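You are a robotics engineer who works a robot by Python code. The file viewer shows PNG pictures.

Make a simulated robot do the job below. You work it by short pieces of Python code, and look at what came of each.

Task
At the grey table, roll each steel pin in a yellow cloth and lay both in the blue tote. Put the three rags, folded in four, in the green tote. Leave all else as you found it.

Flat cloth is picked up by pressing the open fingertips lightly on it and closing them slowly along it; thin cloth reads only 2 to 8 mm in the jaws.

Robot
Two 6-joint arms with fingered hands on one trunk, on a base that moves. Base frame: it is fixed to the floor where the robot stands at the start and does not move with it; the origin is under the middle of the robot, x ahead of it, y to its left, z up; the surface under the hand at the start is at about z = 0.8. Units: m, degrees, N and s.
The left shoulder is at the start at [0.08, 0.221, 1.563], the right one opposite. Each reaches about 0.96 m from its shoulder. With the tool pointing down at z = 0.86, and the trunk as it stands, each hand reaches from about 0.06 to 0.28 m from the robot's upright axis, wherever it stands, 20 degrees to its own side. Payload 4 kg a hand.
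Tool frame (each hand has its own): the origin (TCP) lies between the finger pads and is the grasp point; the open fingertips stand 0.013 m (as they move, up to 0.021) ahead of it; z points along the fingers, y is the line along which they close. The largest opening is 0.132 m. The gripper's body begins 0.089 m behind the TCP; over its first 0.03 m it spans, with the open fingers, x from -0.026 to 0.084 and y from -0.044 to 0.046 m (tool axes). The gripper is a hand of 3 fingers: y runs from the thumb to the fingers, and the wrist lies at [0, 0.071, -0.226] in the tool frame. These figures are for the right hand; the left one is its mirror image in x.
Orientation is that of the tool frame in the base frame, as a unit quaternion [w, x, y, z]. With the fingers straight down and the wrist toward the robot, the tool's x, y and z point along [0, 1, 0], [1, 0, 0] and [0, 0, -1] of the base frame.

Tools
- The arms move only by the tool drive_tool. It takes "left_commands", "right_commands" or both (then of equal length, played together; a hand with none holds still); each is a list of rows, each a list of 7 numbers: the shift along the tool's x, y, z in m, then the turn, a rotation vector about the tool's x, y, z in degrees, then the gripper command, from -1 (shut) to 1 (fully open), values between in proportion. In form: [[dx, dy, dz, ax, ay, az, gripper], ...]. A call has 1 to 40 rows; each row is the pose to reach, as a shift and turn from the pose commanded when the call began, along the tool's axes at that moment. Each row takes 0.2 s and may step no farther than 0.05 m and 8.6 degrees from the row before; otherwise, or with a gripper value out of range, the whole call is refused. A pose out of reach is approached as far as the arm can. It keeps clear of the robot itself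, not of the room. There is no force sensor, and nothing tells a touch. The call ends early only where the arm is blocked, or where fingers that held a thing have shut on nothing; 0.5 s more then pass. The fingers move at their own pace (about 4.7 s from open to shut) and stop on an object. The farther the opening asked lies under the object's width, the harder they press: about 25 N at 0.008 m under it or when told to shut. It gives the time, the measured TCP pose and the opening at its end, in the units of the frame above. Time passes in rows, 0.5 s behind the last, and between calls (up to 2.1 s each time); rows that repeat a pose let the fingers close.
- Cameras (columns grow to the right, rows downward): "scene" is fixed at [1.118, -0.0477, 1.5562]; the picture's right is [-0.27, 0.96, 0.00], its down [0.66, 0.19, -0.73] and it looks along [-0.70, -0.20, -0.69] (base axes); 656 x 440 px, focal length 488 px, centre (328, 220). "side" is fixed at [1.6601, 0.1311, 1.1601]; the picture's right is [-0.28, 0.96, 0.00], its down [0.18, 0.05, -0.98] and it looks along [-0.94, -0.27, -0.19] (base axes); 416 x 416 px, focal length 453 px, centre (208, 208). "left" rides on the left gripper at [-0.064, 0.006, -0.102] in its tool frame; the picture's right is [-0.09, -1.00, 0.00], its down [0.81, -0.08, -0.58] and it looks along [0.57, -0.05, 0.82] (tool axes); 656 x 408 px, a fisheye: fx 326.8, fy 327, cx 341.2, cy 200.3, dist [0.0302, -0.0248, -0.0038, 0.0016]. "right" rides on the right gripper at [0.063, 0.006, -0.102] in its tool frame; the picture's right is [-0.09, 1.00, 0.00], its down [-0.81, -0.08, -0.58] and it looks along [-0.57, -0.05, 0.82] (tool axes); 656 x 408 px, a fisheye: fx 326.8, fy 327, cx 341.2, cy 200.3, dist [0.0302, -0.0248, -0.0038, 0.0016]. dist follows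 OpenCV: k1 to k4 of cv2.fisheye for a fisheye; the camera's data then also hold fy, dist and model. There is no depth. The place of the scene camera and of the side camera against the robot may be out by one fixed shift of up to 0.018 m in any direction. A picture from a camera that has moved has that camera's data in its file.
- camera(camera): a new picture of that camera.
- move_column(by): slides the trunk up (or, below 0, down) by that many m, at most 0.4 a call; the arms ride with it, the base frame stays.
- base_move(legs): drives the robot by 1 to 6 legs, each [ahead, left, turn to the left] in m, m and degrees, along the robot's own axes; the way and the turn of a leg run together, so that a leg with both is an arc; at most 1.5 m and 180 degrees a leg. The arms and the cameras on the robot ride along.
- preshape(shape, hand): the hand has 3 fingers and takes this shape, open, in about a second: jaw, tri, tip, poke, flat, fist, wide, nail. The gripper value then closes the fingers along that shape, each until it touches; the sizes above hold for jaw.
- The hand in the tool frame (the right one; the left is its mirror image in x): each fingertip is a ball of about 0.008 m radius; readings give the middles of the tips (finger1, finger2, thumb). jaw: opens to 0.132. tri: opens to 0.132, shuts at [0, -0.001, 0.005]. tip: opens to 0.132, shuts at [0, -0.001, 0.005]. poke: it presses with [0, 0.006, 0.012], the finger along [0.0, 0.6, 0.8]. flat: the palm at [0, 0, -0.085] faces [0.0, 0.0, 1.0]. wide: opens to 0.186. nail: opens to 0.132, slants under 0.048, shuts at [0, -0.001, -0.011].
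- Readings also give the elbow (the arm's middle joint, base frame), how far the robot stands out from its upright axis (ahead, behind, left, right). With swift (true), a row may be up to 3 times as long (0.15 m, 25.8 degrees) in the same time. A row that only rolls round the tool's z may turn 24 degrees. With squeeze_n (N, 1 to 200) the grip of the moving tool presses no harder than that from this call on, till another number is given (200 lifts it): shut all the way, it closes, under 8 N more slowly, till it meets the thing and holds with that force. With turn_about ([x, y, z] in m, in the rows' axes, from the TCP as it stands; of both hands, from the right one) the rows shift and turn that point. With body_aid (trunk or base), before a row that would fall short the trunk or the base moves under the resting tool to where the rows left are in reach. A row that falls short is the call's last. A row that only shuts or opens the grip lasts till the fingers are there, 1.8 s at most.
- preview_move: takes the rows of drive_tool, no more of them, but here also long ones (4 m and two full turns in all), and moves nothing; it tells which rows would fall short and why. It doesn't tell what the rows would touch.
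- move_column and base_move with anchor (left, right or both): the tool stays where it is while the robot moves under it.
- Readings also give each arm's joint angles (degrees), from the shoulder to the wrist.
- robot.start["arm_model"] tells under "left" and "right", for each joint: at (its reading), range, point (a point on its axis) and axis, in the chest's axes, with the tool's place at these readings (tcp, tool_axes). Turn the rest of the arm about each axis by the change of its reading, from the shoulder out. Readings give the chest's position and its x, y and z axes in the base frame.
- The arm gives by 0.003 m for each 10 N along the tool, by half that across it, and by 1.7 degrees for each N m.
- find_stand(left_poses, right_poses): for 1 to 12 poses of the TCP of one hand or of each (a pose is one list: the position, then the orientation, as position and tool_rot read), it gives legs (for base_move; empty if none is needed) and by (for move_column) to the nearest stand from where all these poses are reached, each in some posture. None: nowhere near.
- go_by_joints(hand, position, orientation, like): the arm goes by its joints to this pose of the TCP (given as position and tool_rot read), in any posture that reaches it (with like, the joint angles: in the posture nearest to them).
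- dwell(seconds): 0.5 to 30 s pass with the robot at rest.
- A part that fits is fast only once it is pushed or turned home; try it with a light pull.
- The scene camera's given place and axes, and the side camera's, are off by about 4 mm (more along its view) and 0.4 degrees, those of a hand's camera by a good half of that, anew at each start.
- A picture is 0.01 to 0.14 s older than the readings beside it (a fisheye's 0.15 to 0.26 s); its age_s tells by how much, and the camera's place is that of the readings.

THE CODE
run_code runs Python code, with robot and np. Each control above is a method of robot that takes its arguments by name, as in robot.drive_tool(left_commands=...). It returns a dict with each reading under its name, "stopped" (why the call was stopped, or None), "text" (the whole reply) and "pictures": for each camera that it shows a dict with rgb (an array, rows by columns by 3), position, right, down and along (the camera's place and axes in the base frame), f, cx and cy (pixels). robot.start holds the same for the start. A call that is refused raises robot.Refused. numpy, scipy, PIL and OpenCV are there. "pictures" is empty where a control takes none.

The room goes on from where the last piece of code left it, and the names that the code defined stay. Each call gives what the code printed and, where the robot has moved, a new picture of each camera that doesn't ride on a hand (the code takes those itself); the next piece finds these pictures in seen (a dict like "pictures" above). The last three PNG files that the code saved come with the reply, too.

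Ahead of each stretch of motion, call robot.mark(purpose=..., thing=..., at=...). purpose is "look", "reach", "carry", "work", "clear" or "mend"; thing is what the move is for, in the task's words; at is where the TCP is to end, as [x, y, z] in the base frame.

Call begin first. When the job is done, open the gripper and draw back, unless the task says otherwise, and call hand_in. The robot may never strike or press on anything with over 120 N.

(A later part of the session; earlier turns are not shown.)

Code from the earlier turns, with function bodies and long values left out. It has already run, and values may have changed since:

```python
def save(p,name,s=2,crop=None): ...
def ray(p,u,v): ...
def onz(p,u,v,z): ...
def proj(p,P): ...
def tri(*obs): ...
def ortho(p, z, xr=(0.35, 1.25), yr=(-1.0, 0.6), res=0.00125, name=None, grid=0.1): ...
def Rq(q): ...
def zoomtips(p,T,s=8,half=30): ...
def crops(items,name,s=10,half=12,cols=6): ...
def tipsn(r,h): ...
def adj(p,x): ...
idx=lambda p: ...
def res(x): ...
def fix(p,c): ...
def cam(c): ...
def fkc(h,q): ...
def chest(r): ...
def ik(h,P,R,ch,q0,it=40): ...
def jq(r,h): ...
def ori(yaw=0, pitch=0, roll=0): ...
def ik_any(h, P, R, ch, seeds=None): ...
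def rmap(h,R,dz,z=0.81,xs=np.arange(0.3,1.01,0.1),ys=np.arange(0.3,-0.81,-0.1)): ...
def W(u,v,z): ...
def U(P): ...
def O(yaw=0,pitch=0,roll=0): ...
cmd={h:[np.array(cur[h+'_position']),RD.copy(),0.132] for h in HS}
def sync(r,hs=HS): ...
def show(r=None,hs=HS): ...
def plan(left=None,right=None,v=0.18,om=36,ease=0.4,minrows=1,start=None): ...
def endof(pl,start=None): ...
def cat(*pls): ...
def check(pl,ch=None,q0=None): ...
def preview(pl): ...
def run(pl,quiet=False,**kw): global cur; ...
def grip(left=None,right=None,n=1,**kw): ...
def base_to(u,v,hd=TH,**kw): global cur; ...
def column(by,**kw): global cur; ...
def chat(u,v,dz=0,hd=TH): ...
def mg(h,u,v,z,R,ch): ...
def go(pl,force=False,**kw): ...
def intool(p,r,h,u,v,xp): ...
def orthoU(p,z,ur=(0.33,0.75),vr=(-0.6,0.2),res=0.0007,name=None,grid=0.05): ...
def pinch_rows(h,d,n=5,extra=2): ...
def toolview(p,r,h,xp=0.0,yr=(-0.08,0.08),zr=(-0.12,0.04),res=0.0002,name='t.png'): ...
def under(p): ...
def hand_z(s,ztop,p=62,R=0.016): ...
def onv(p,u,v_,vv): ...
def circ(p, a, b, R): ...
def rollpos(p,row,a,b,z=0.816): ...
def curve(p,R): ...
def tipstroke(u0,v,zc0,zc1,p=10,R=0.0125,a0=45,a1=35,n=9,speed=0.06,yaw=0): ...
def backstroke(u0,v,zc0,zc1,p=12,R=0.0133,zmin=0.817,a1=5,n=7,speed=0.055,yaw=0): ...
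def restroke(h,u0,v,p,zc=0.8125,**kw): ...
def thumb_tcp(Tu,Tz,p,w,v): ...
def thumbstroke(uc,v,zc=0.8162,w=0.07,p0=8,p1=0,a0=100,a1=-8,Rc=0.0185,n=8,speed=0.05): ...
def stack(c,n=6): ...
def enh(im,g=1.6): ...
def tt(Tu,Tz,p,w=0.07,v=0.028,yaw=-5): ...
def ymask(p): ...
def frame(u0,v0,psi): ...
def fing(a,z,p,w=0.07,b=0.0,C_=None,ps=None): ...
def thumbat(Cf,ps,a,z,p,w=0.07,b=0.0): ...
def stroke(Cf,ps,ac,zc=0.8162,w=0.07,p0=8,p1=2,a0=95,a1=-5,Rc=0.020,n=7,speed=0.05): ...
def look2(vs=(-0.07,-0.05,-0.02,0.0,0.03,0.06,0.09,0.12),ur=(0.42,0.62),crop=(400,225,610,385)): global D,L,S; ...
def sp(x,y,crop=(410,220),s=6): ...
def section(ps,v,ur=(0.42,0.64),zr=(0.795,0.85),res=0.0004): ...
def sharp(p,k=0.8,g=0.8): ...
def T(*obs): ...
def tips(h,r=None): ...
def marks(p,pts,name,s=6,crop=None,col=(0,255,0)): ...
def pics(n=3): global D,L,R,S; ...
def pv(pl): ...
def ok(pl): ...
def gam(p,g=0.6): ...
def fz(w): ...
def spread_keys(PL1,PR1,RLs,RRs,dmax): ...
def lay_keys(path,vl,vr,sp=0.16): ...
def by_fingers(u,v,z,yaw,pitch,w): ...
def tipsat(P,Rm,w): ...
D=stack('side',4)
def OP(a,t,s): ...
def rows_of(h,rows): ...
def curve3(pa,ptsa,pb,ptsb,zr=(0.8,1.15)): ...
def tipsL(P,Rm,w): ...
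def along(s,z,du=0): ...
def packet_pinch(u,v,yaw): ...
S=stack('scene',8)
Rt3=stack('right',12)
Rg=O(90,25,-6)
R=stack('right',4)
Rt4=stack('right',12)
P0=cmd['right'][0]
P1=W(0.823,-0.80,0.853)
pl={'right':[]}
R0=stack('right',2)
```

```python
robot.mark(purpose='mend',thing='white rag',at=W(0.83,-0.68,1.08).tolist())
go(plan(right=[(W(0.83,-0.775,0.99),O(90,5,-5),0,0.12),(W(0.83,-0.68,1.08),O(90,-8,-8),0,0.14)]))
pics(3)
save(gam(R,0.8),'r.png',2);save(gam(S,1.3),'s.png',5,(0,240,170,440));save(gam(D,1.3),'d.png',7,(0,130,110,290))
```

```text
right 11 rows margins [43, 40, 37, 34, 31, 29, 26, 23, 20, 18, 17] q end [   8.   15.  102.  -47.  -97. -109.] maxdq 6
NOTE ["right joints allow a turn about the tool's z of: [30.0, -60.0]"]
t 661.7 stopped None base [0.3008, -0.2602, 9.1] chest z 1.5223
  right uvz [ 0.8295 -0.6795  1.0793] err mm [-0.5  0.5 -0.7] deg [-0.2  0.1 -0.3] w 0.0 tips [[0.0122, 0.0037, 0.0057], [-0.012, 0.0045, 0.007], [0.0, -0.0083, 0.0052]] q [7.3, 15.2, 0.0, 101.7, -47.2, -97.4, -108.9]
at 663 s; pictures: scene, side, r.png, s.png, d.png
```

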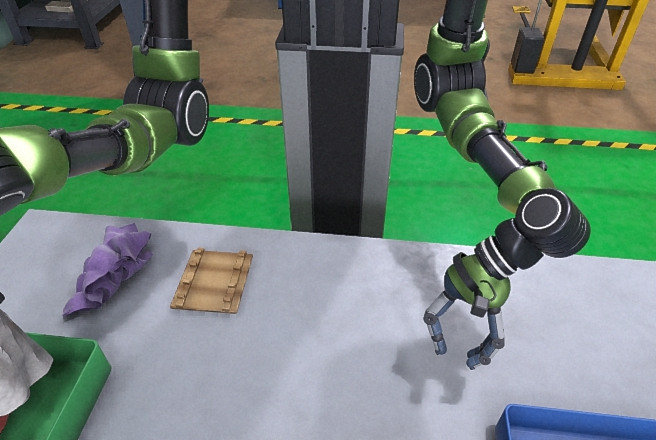

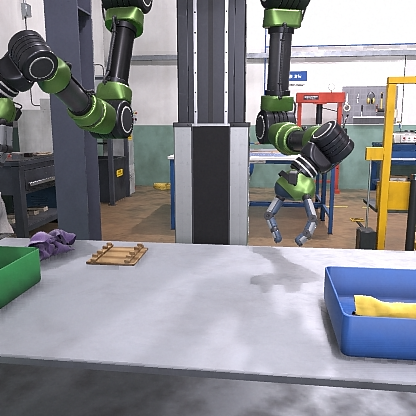

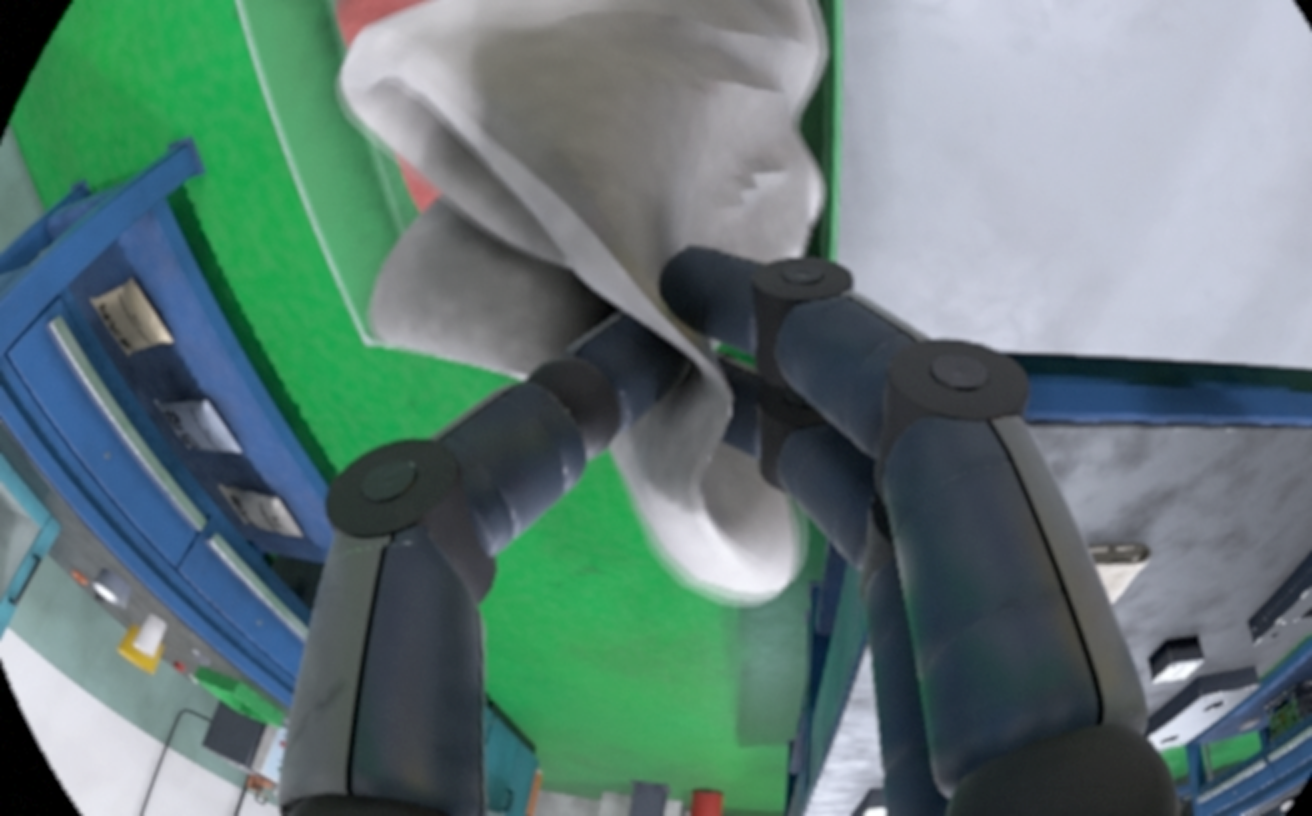

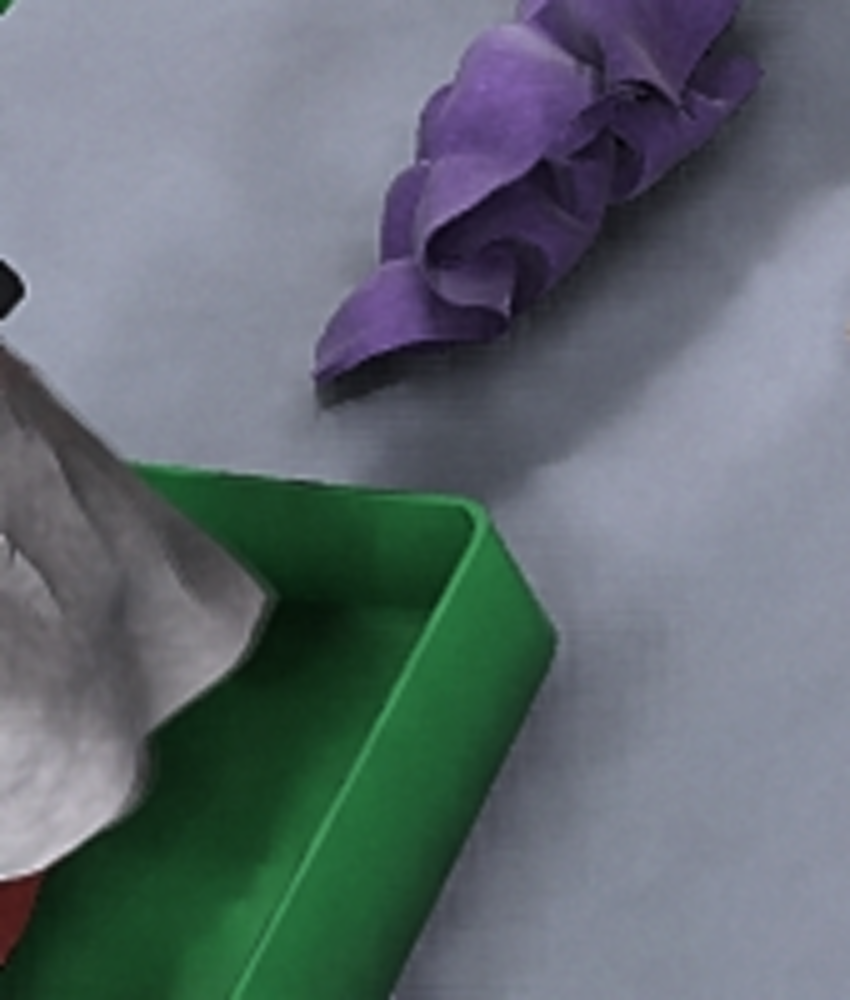

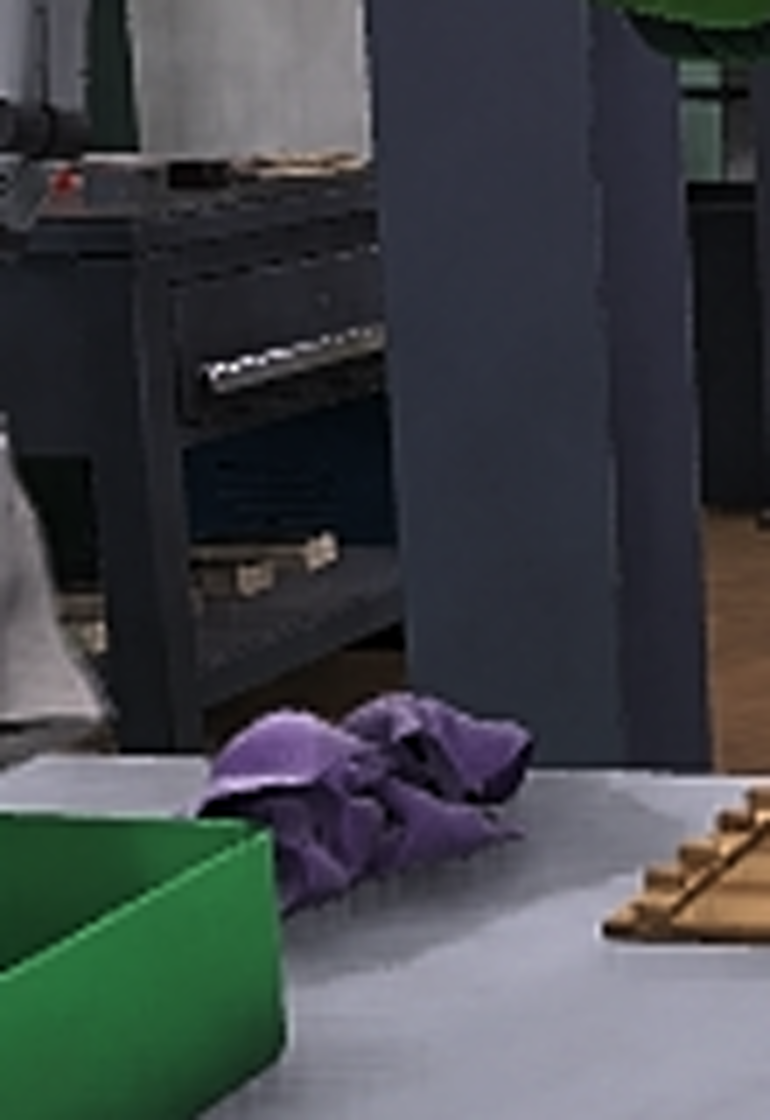

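```python
robot.mark(purpose='mend',thing='white rag',at=W(0.74,-0.45,1.06).tolist())
go(plan(right=[(W(0.79,-0.55,1.08),O(90,-14,-14),0,0.16),(W(0.74,-0.45,1.06),O(90,-20,-16),0,0.16)],left=[(W(0.66,0.0,0.95),O(70,0,-25),0.03),(W(0.62,0.09,0.97),O(64,8,-22),0.03)]))
pics(3)
save(gam(R,0.8),'r.png',2);save(gam(S,1.3),'s.png',5,(50,220,250,430));save(gam(D,1.3),'d.png',6,(30,130,190,300))
```

```text
left 10 rows margins [17, 14, 9, 5, 0, -3, -6, -9, -11, -12] q end [  47.   -7.  111.   32. -128.   22.] maxdq 5
right 10 rows margins [17, 16, 14, 12, 10, 7, 5, 2, 0, 0] q end [ -32.    4.  108.  -68. -116.  -85.] maxdq 5
left hand would fall short: row 6, 7, 8, 9, 10 (row 6: joint 5 at its end (1 is at the shoulder); short by 0.014 m and 1.0 degrees; no clear posture reaches the last pose from here; it does with the base 0.0 m ahead and 0.2 to the left; it does with the tool turned by [13.0, -5.0, 6.0] degrees about the base axes; with body_aid the robot looks for a place from which the rows are in reach)
left fingertips at the last pose, as now bent (base frame): [[0.618, 0.202, 0.972], [0.597, 0.209, 0.963], [0.593, 0.161, 0.962]]
right fingertips at the last pose, as now bent (base frame): [[0.79, -0.332, 1.049], [0.813, -0.327, 1.054], [0.803, -0.34, 1.057]]
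Traceback (most recent call last):
  File "code273", line 2, in <module>
    go(plan(right=[(W(0.79,-0.55,1.08),O(90,-14,-14),0,0.16),(W(0.74,-0.45,1.06),O(90,-20,-16),0,0.16)],left=[(W(0.66,0.0,0.95),O(70,0,-25),0.03),(W(0.62,0.09,0.97),O(64,8,-22),0.03)]))
    ~~^^^^^^^^^^^^^^^^^^^^^^^^^^^^^^^^^^^^^^^^^^^^^^^^^^^^^^^^^^^^^^^^^^^^^^^^^^^^^^^^^^^^^^^^^^^^^^^^^^^^^^^^^^^^^^^^^^^^^^^^^^^^^^^^^^^^^^^^^^^^^^^^^^^^^^^^^^^^^^^^^^^^^^^^^^^^^^^^^^^
  File "code13", line 6, in go
    print(pv);raise RuntimeError('preview')
              ^^^^^^^^^^^^^^^^^^^^^^^^^^^^^
RuntimeError: preview
at 663 s; pictures: scene, side
```

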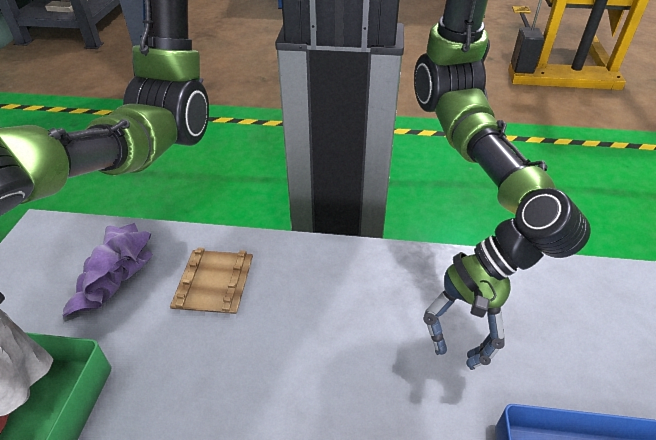

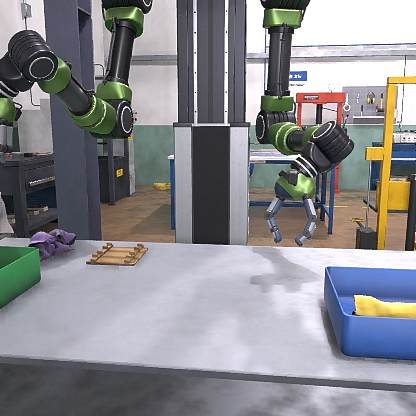

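```python
kr=[(W(0.82,-0.50,1.075),O(126,-20,-10),0,0.18),(W(0.80,-0.33,1.05),O(168,-30,0),0,0.18)]
pl=plan(right=kr);q=check(pl)
st={'right':list(pl['right'][-1])}
pl2=plan(right=[(W(0.775,-0.325,0.95),O(168,-38,0),0),(W(0.71,-0.31,0.88),O(168,-34,0),0),(W(0.635,-0.295,0.83),O(168,-18,0),0)],start=st)
check(pl2,q0=q)
print(robot.preview_move(right_commands=rows_of('right',(pl['right']+pl2['right'])[:40]))['text'][:300])
```

```text
right 13 rows margins [18, 20, 23, 26, 29, 32, 33, 34, 34, 35, 36, 37, 38] q end [ -38.   -2.  109.  -55.  -62. -123.] maxdq 5
right 11 rows margins [39, 43, 48, 53, 57, 55, 52, 51, 50, 49, 49] q end [-58.  -9.  85. -61. -66. -87.] maxdq 10
every row is in reach
right fingertips at the last pose, as now bent (base frame): [[0.671, -0.206, 0.821], [0.673, -0.182, 0.82], [0.683, -0.195, 0.826]]
at 663 s; pictures: scene, side
```

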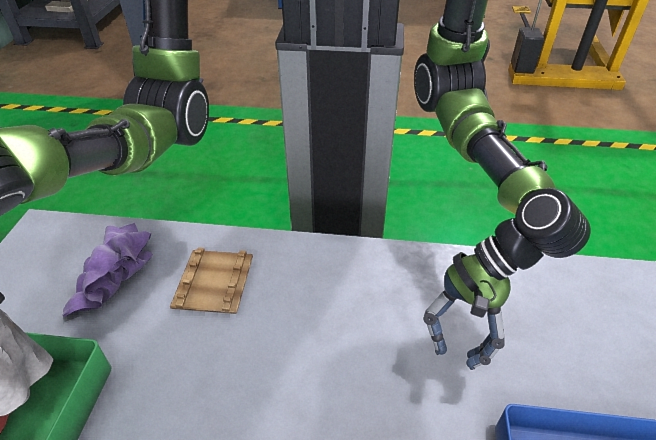

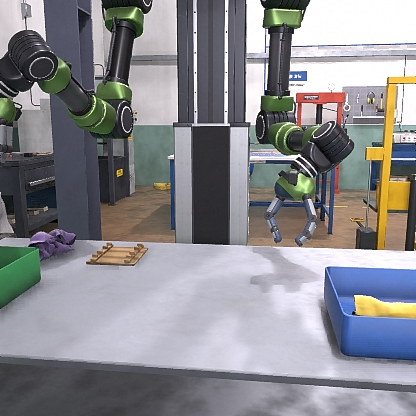

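```python
kr=[(W(0.815,-0.50,1.075),O(130,-20,-10),0,0.18),(W(0.785,-0.32,1.05),O(180,-30,0),0,0.18)]
robot.mark(purpose='mend',thing='white rag',at=kr[-1][0].tolist())
go(plan(right=kr))
pics(3)
save(gam(R,0.8),'r.png',2);save(gam(S,1.3),'s.png',5,(170,240,370,440));save(gam(D,1.3),'d.png',6,(80,130,240,300))
```

```text
right 15 rows margins [18, 20, 23, 26, 29, 33, 31, 31, 30, 30, 31, 31, 32, 33, 33] q end [ -37.   -6.  114.  -46.  -52. -133.] maxdq 4
NOTE ["right joints allow a turn about the tool's z of: [100.0, -20.0]"]
t 666.8 stopped None base [0.3008, -0.2602, 9.1] chest z 1.5223
  right uvz [ 0.7857 -0.3193  1.0488] err mm [ 0.7  0.7 -1.2] deg [-0.1 -0.2 -0.2] w 0.0 tips [[0.0122, 0.0037, 0.0057], [-0.012, 0.0045, 0.007], [0.0, -0.0083, 0.0052]] q [-36.9, -6.0, 0.0, 112.9, -46.9, -52.1, -132.3]
at 668 s; pictures: scene, side, r.png, s.png, d.png
```

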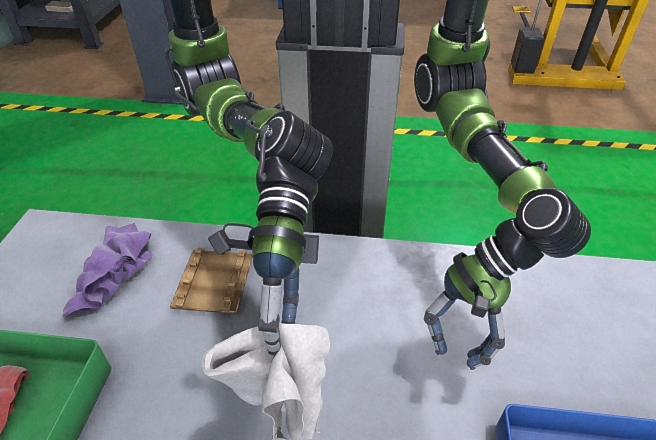

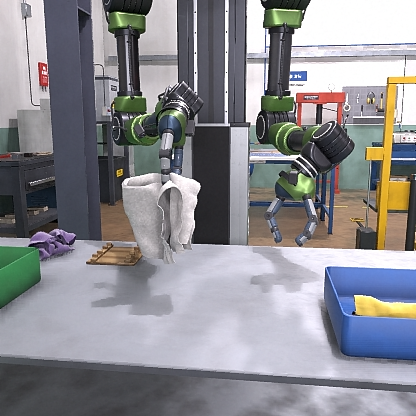

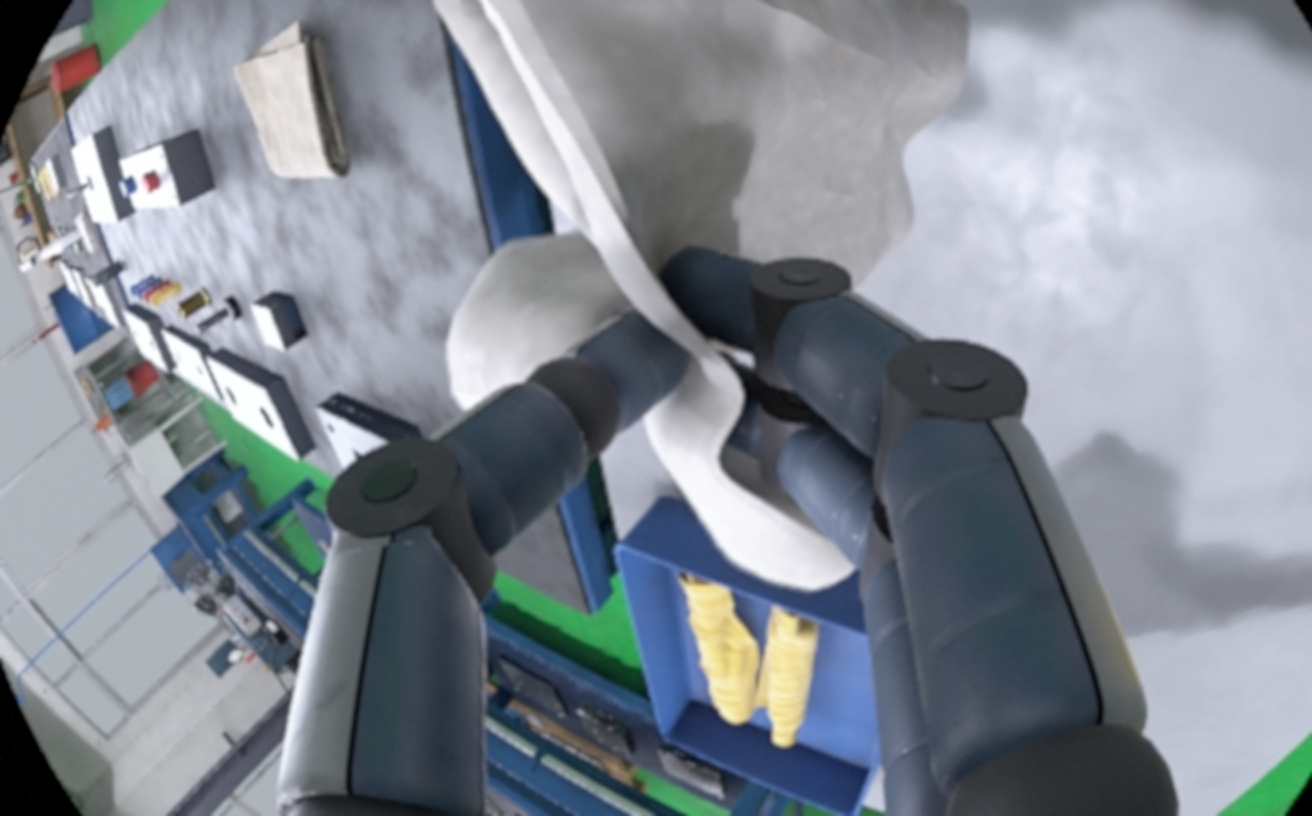

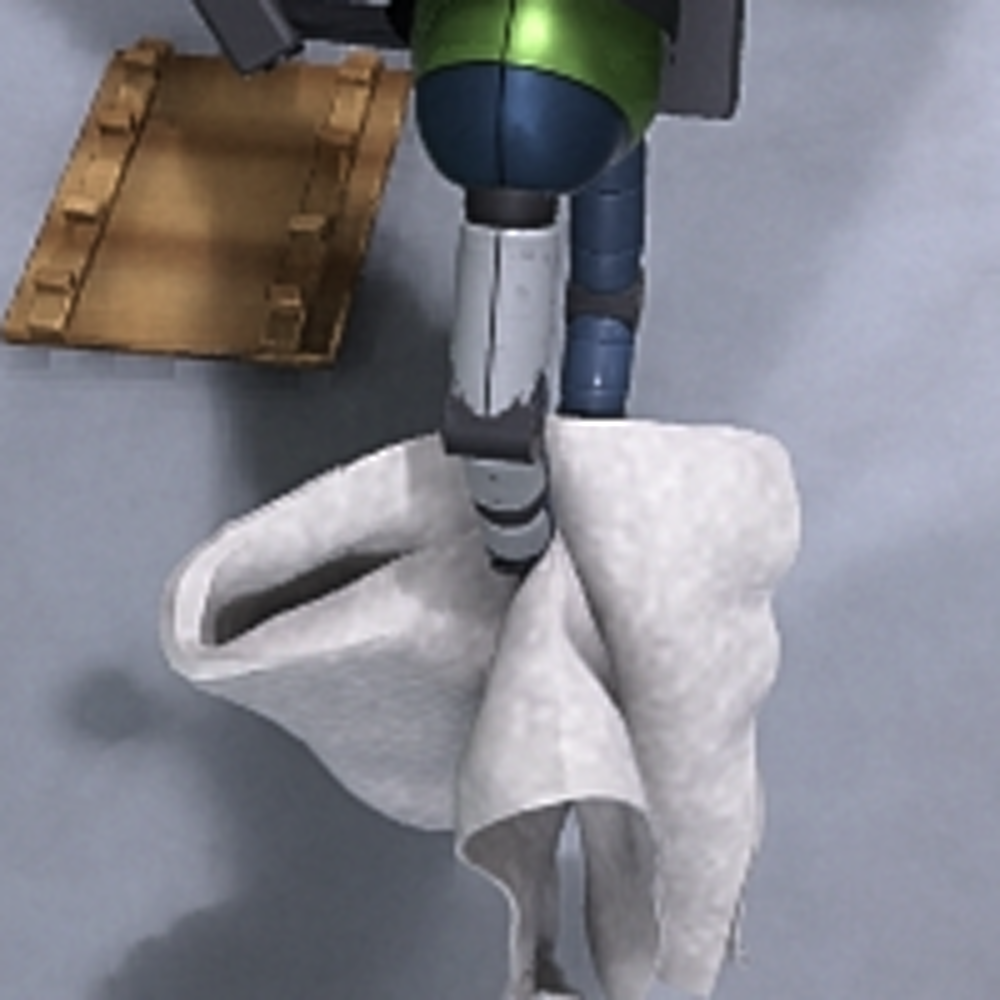

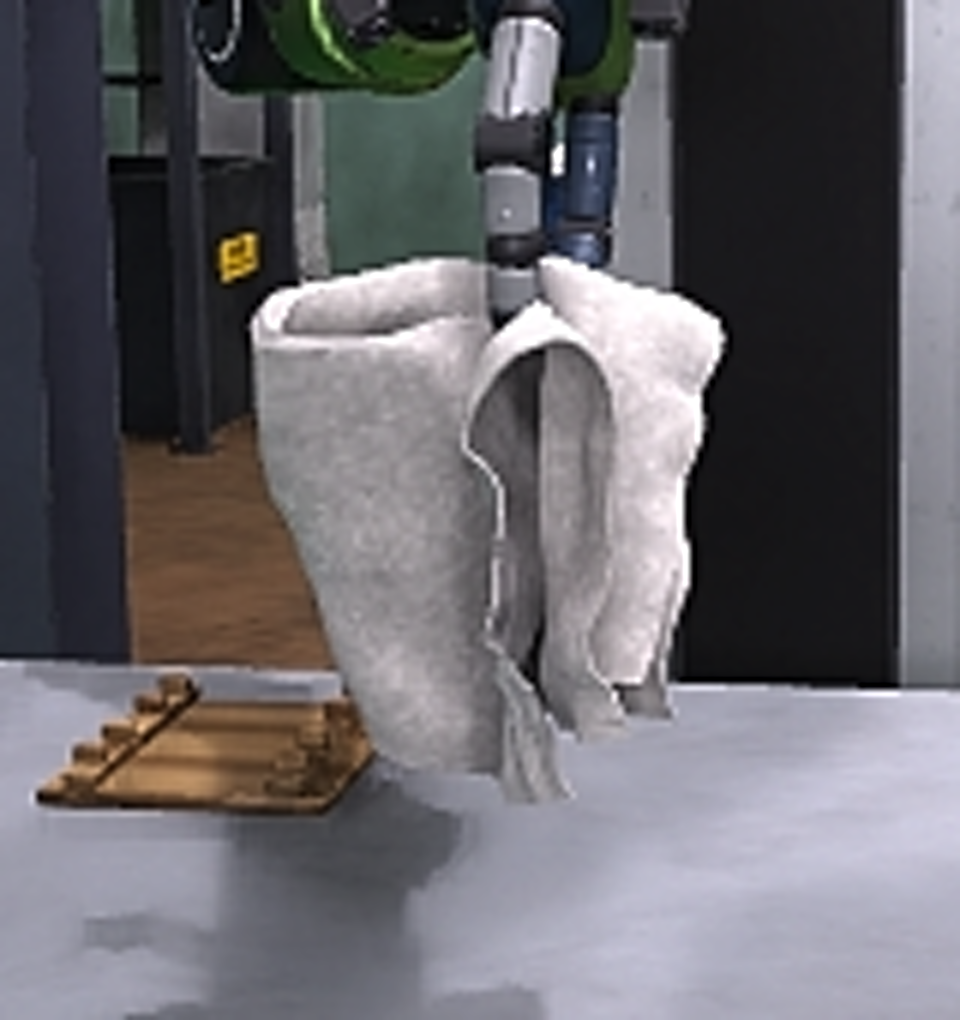

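```python
kr=[(W(0.775,-0.305,0.975),O(180,-38,0),0,0.14),(W(0.72,-0.30,0.895),O(180,-38,0),0,0.14),(W(0.66,-0.305,0.85),O(180,-32,0),0,0.12),(W(0.615,-0.31,0.828),O(180,-22,0),0,0.1)]
robot.mark(purpose='mend',thing='white rag',at=kr[-1][0].tolist())
go(plan(right=kr))
pics(3)
save(gam(R,0.8),'r.png',2);save(gam(S,1.3),'s.png',5,(200,270,400,440));save(gam(D,1.3),'d.png',7,(110,200,260,310))
```

```text
right 14 rows margins [34, 38, 43, 48, 52, 55, 54, 54, 53, 50, 49, 48, 47, 47] q end [-60. -17.  89. -68. -56. -87.] maxdq 11
NOTE ["right joints allow a turn about the tool's z of: [290.0, -40.0]"]
t 671.2 stopped None base [0.3008, -0.2602, 9.1] chest z 1.5223
  right uvz [ 0.6155 -0.3101  0.8265] err mm [ 0.5 -0.1 -1.5] deg [-0.2 -0.3 -0.4] w 0.0 tips [[0.0122, 0.0037, 0.0057], [-0.012, 0.0045, 0.007], [0.0, -0.0083, 0.0052]] q [-60.0, -15.9, 0.0, 87.8, -68.3, -56.4, -86.0]
at 671 s; pictures: scene, side, r.png, s.png, d.png
```

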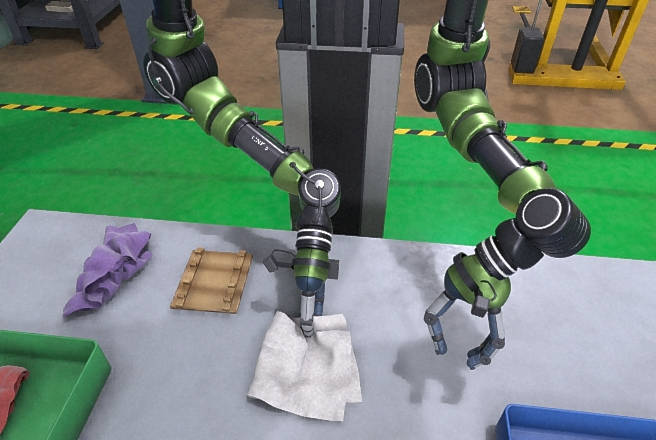

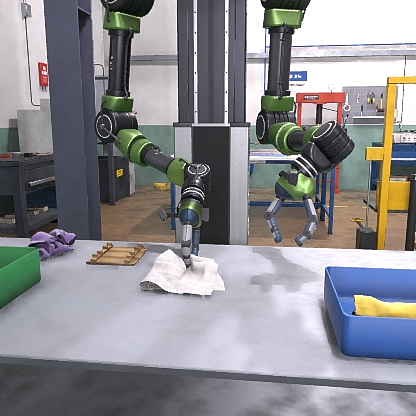

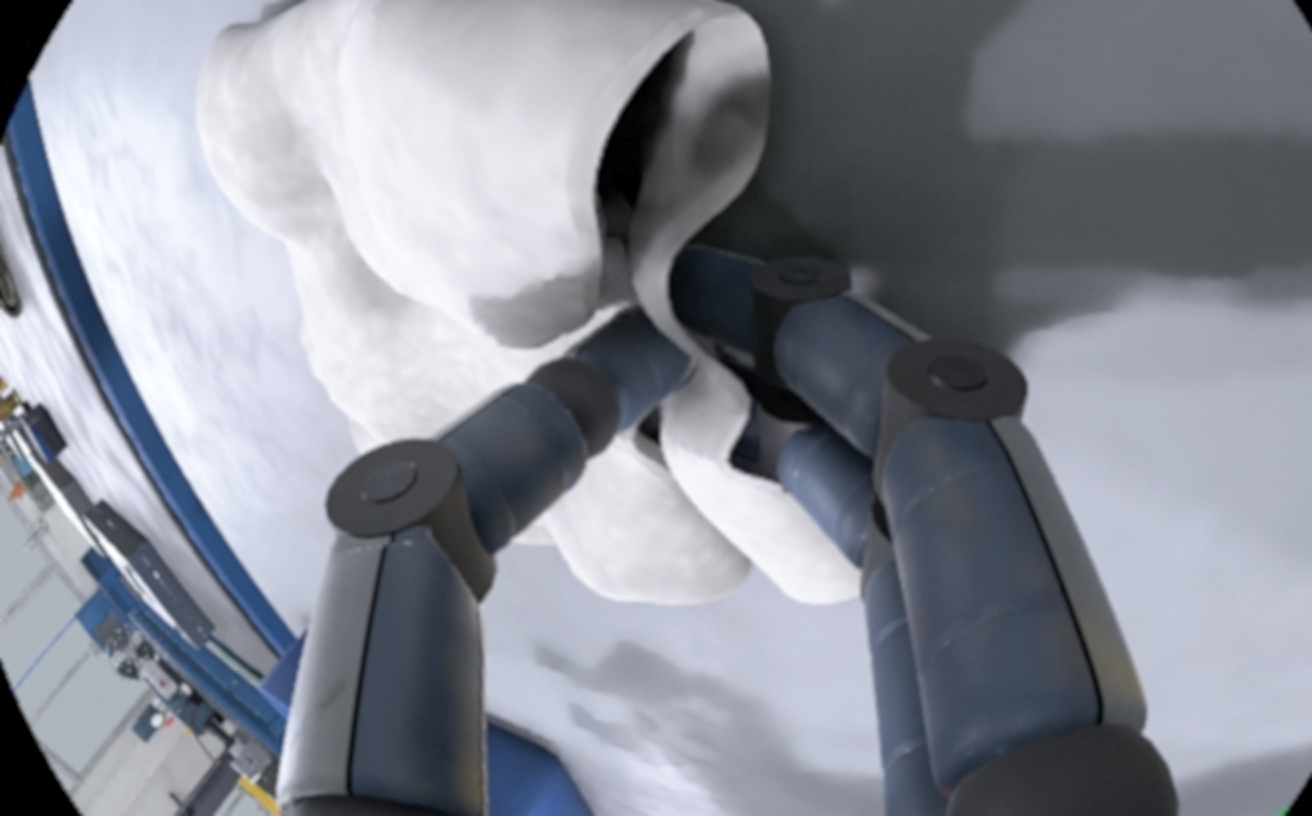

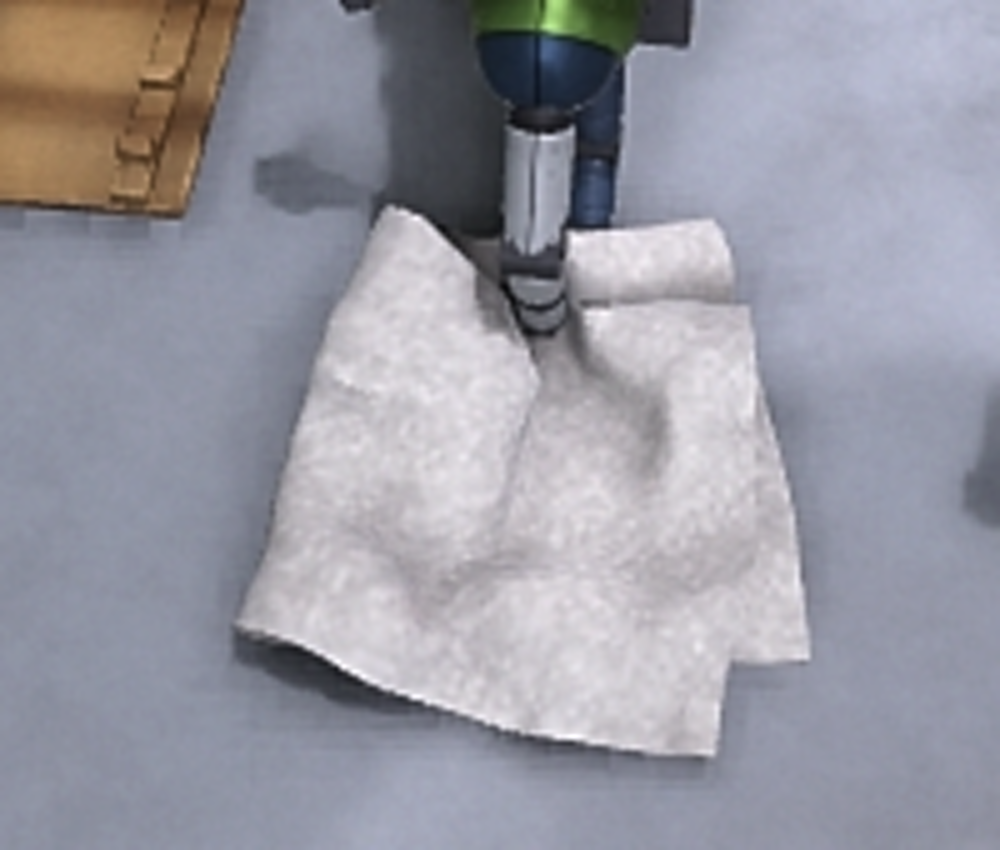

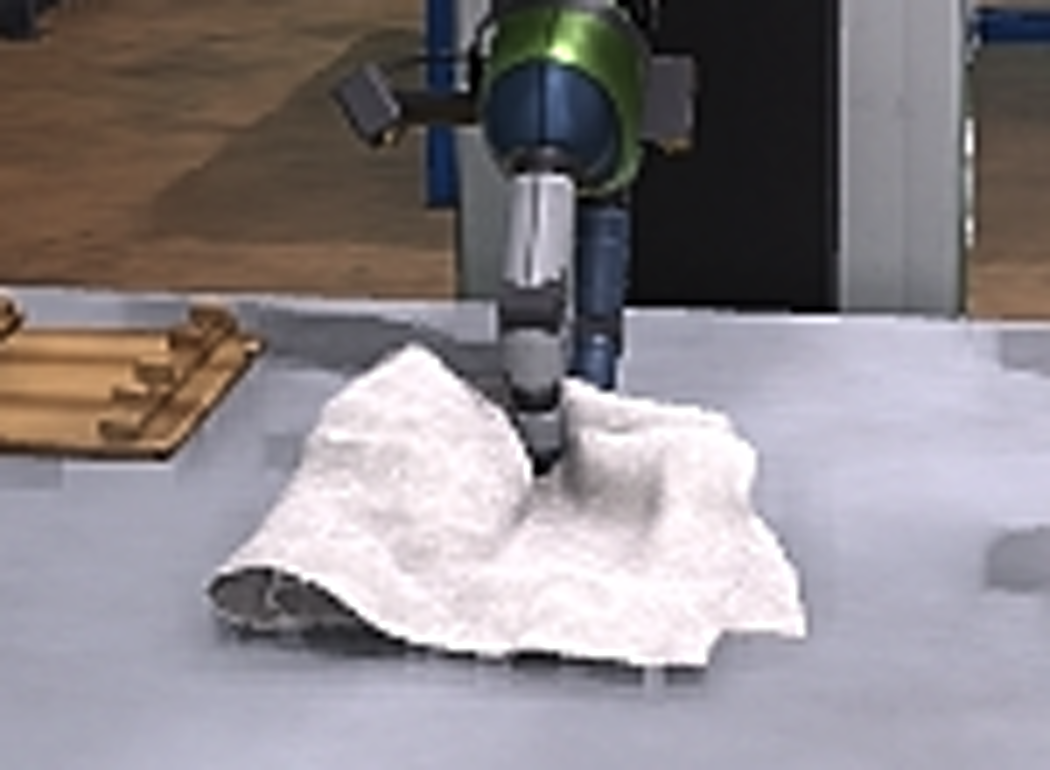

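```python
kr=[(W(0.607,-0.31,0.829),O(180,-20,0),0.035,0.015),(W(0.595,-0.305,0.845),O(180,-14,0),0.04,0.05),(W(0.61,-0.29,0.878),O(180,-8,0),0.04,0.1)]
robot.mark(purpose='mend',thing='white rag',at=kr[-1][0].tolist())
go(plan(right=kr,om=25))
pics(4)
save(gam(R,0.9),'r.png',2);orthoU(dict(S,rgb=gam(S,1.5)),0.815,(0.54,0.82),(-0.46,-0.16),0.0003,'o.png',grid=0.02);save(gam(D,1.5),'d.png',7,(110,200,260,310))
```

```text
right 9 rows margins [47, 47, 47, 47, 47, 48, 48, 46, 46] q end [ -54.  -14.  101.  -43.  -62. -113.] maxdq 7
NOTE ["right joints allow a turn about the tool's z of: [90.0, -40.0]"]
t 673.5 stopped None base [0.3008, -0.2602, 9.1] chest z 1.5223
  right uvz [ 0.6104 -0.2901  0.8762] err mm [ 0.4 -0.1 -1.8] deg [-0.2 -0.  -0. ] w 0.04 tips [[0.012, 0.0281, 0.0054], [-0.0123, 0.0276, 0.0051], [-0.0001, -0.029, 0.0048]] q [-54.2, -13.7, 0.0, 100.2, -43.5, -62.1, -112.7]
at 674 s; pictures: scene, side, r.png, o.png, d.png
```

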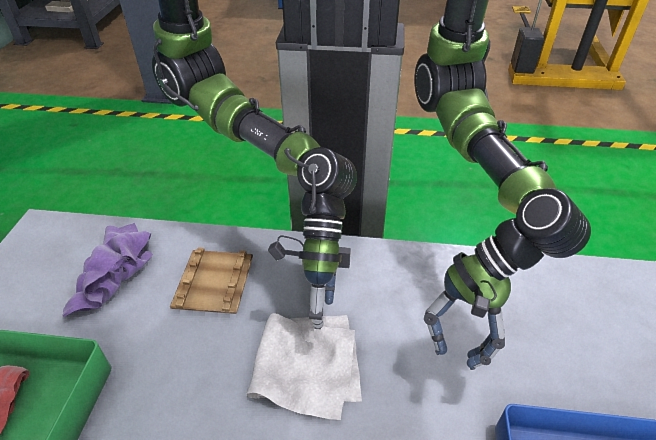

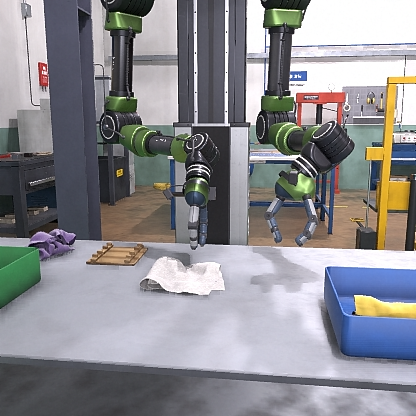

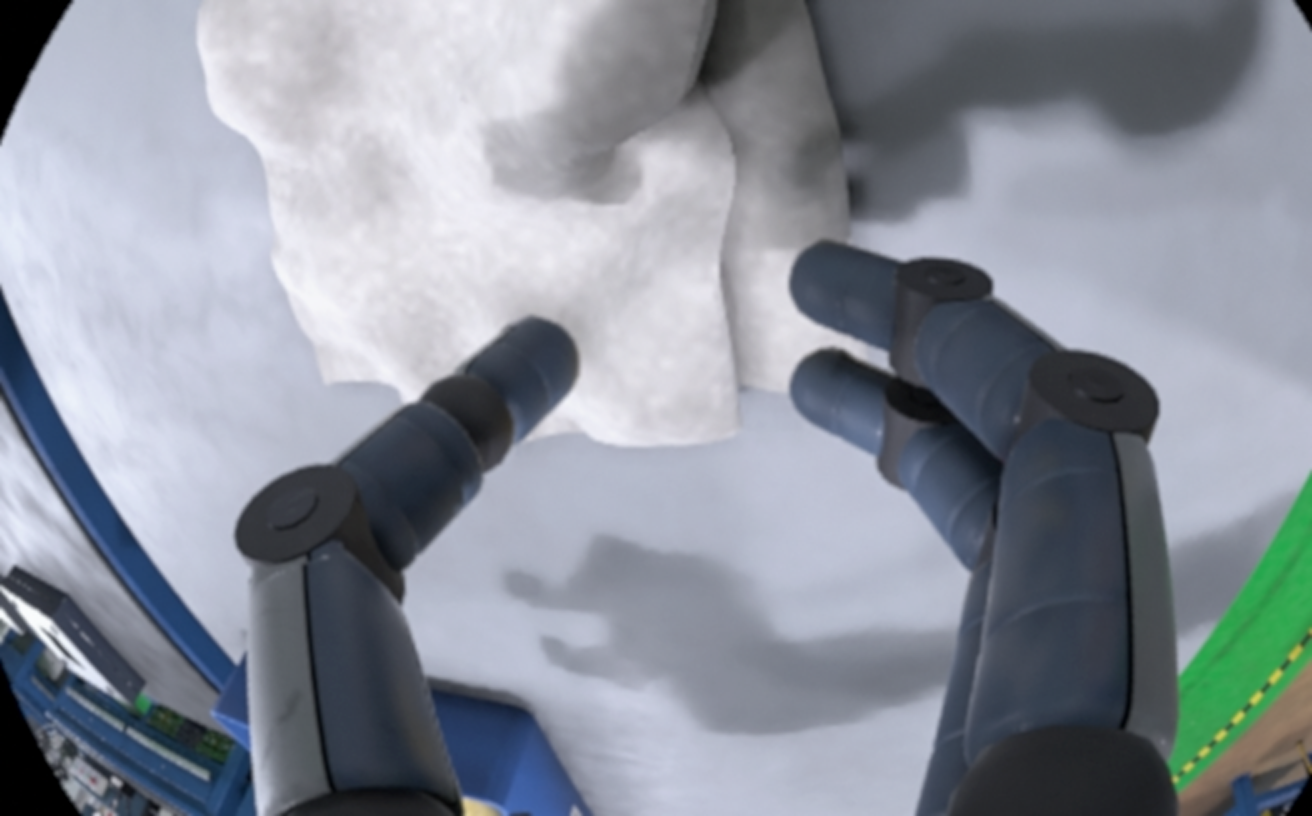

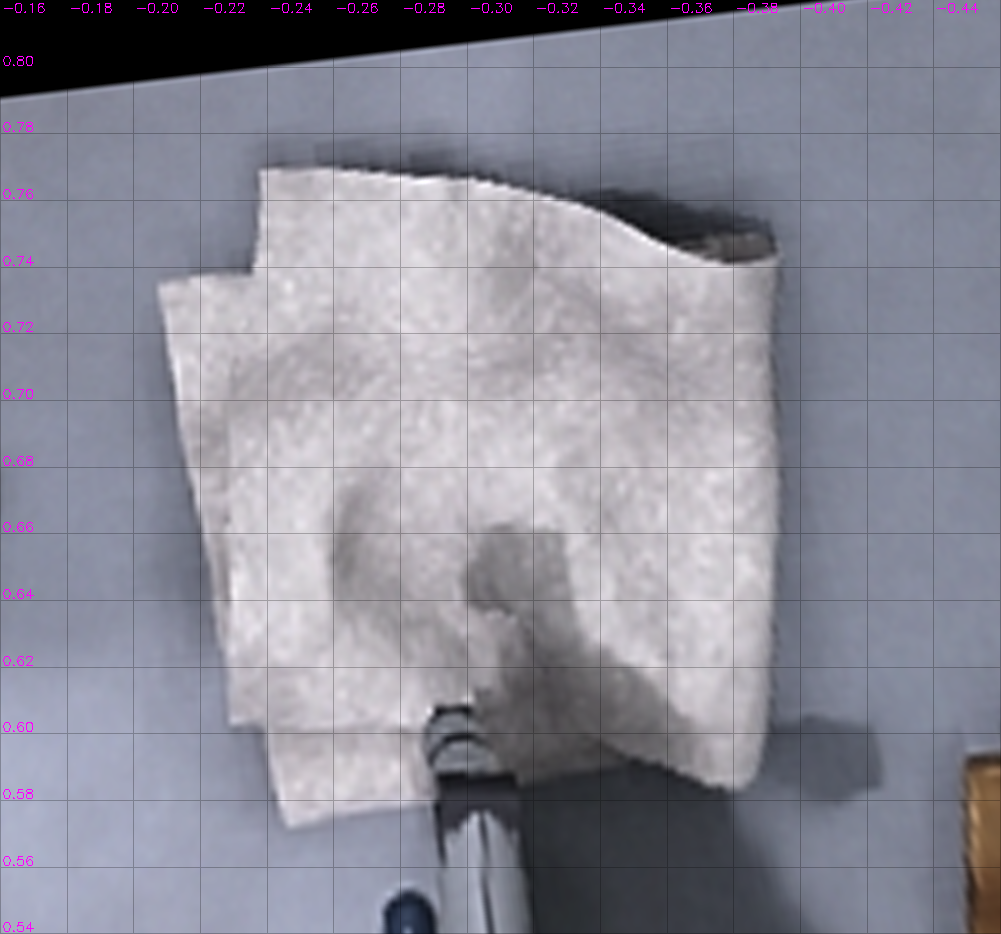

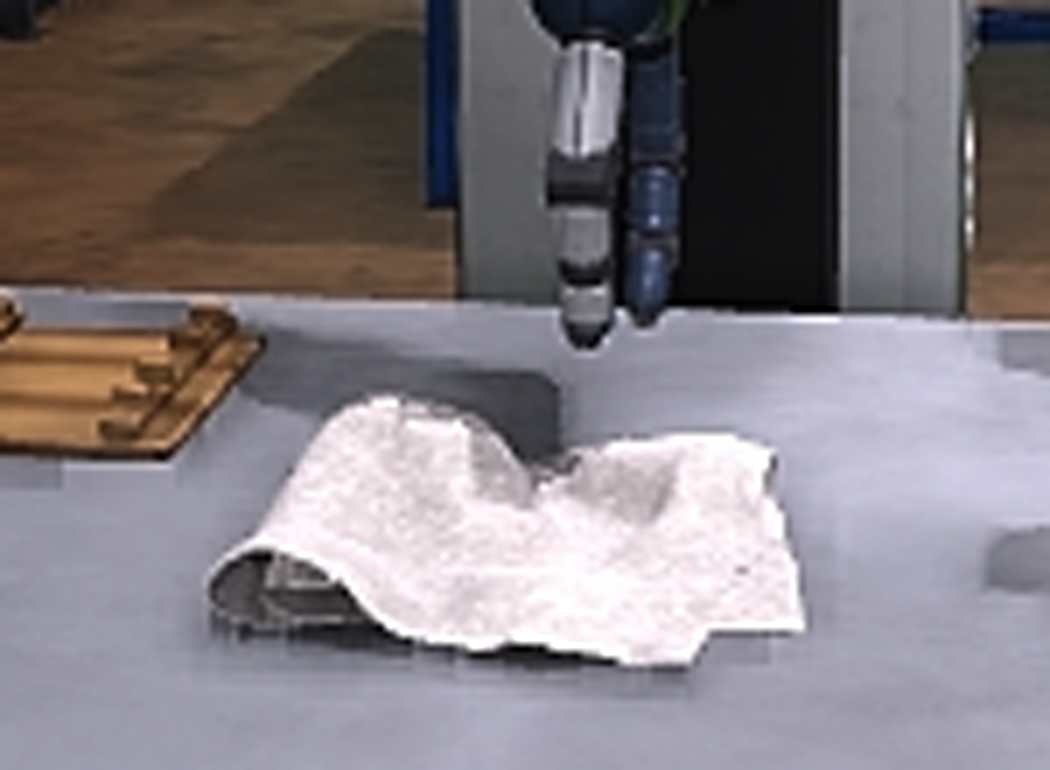

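```python
p1=proj(S,W(0.603,-0.2295,0.815));print(p1)
T((R,369,216),(S,*p1))
T((R,163,191),(S,*proj(S,W(0.769,-0.238,0.815))))
print('top tube');_=curve3(R,[(369,200),(365,165),(360,130),(366,85),(351,42)],S,[proj(S,W(0.603,-0.2295,0.815)),proj(S,W(0.602,-0.26,0.815)),proj(S,W(0.602,-0.29,0.815)),proj(S,W(0.60,-0.32,0.815))],zr=(0.805,0.85))
for px in ((425,110),(420,70),(405,5),(435,178),(372,194)): print(px,U(onz(R,*px,0.806)).round(3))
orthoU(dict(R,rgb=gam(R,1.2)),0.818,(0.54,0.80),(-0.40,-0.18),0.00025,'o.png',grid=0.02);
```

```text
[354.55443038 330.17098046]
[ 0.6065 -0.2297  0.8196] [0.0004 0.0004]
[ 0.7654 -0.2391  0.8061] [0.0009 0.0009]
top tube
(369, 200) [ 0.606 -0.242  0.82 ] 0.2
(365, 165) [ 0.607 -0.267  0.822] 0.2
(360, 130) [ 0.608 -0.288  0.824] 0.2
(366, 85) [ 0.604 -0.311  0.821] 0.2
(351, 42) [ 0.61  -0.332  0.821] 7.9
(425, 110) [ 0.574 -0.292  0.806]
(420, 70) [ 0.577 -0.314  0.806]
(405, 5) [ 0.583 -0.348  0.806]
(435, 178) [ 0.567 -0.249  0.806]
(372, 194) [ 0.605 -0.237  0.806]
at 674 s; pictures: o.png
```

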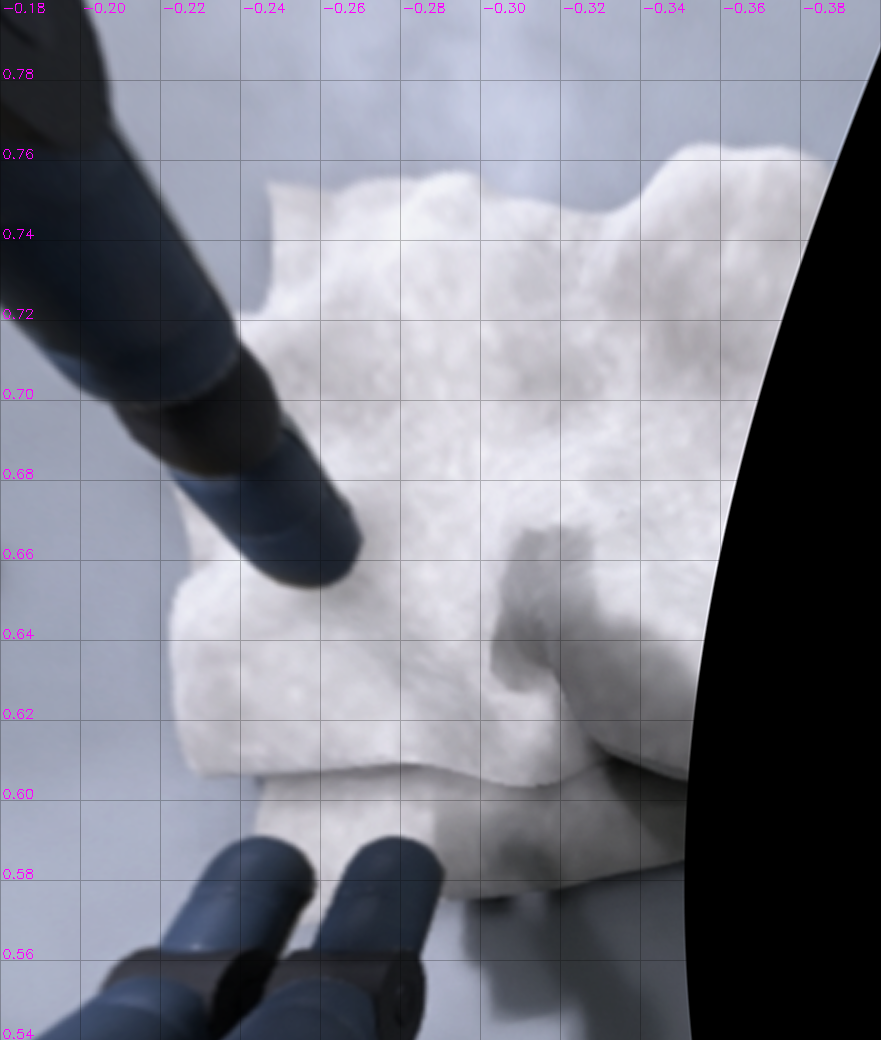

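```python
Rg=O(180,-6)
P0=W(0.620,-0.266,0.8295)
print([U(t).round(4) for t in tipsat(P0,Rg,0.036)])
robot.mark(purpose='mend',thing='white rag',at=P0.tolist())
pl=plan(right=[(P0+[0,0,0.02],Rg,0.036,0.1),(P0,Rg,0.036,0.05)])
for i in range(8):
    t=min(1,(i+1)/6);pl['right'].append((P0+W(0.016*t,0,-0.001*t),O(180,-6-6*t),0.0))
go(pl,squeeze_n=20)
R0=stack('right',2)
go(plan(right=[(W(0.625,-0.266,0.855),O(183,-14),0,0.08)]))
pics(3)
save(gam(R0,0.9),'r0.png',2);save(gam(R,0.9),'r.png',2);save(gam(D,1.5),'d.png',7,(110,200,260,310))
```

```text
[array([ 0.5942, -0.278 ,  0.8213]), array([ 0.5942, -0.254 ,  0.8213]), array([ 0.6478, -0.266 ,  0.8284])]
right 14 rows margins [47, 51, 53, 53, 53, 53, 52, 52, 52, 52, 52, 52, 52, 52] q end [ -55.   -8.   86.  -52.  -55. -102.] maxdq 4
NOTE ["right joints allow a turn about the tool's z of: [300.0, -40.0]"]
t 676.9 stopped None base [0.3008, -0.2602, 9.1] chest z 1.5223
  right uvz [ 0.637  -0.2663  0.8269] err mm [ 1.  -0.3 -1.6] deg [-0.1 -0.  -0.2] w 0.0 tips [[0.0119, 0.0047, 0.0062], [-0.0118, 0.005, 0.0064], [0.0001, -0.0085, 0.0058]] q [-54.8, -7.7, 0.0, 84.9, -52.4, -55.2, -101.7]
right 4 rows margins [51, 51, 50, 50] q end [ -57.  -11.   93.  -52.  -56. -105.] maxdq 3
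NOTE ["right joints allow a turn about the tool's z of: [310.0, -40.0]"]
t 678.3 stopped None base [0.3008, -0.2602, 9.1] chest z 1.5223
  right uvz [ 0.6259 -0.2666  0.8531] err mm [ 0.9 -0.6 -1.9] deg [ 0.   0.1 -0.1] w 0.0 tips [[0.0119, 0.0047, 0.0062], [-0.0118, 0.005, 0.0064], [0.0001, -0.0085, 0.0058]] q [-56.9, -11.1, 0.0, 92.0, -52.4, -56.1, -104.5]
at 678 s; pictures: scene, side, r0.png, r.png, d.png
```

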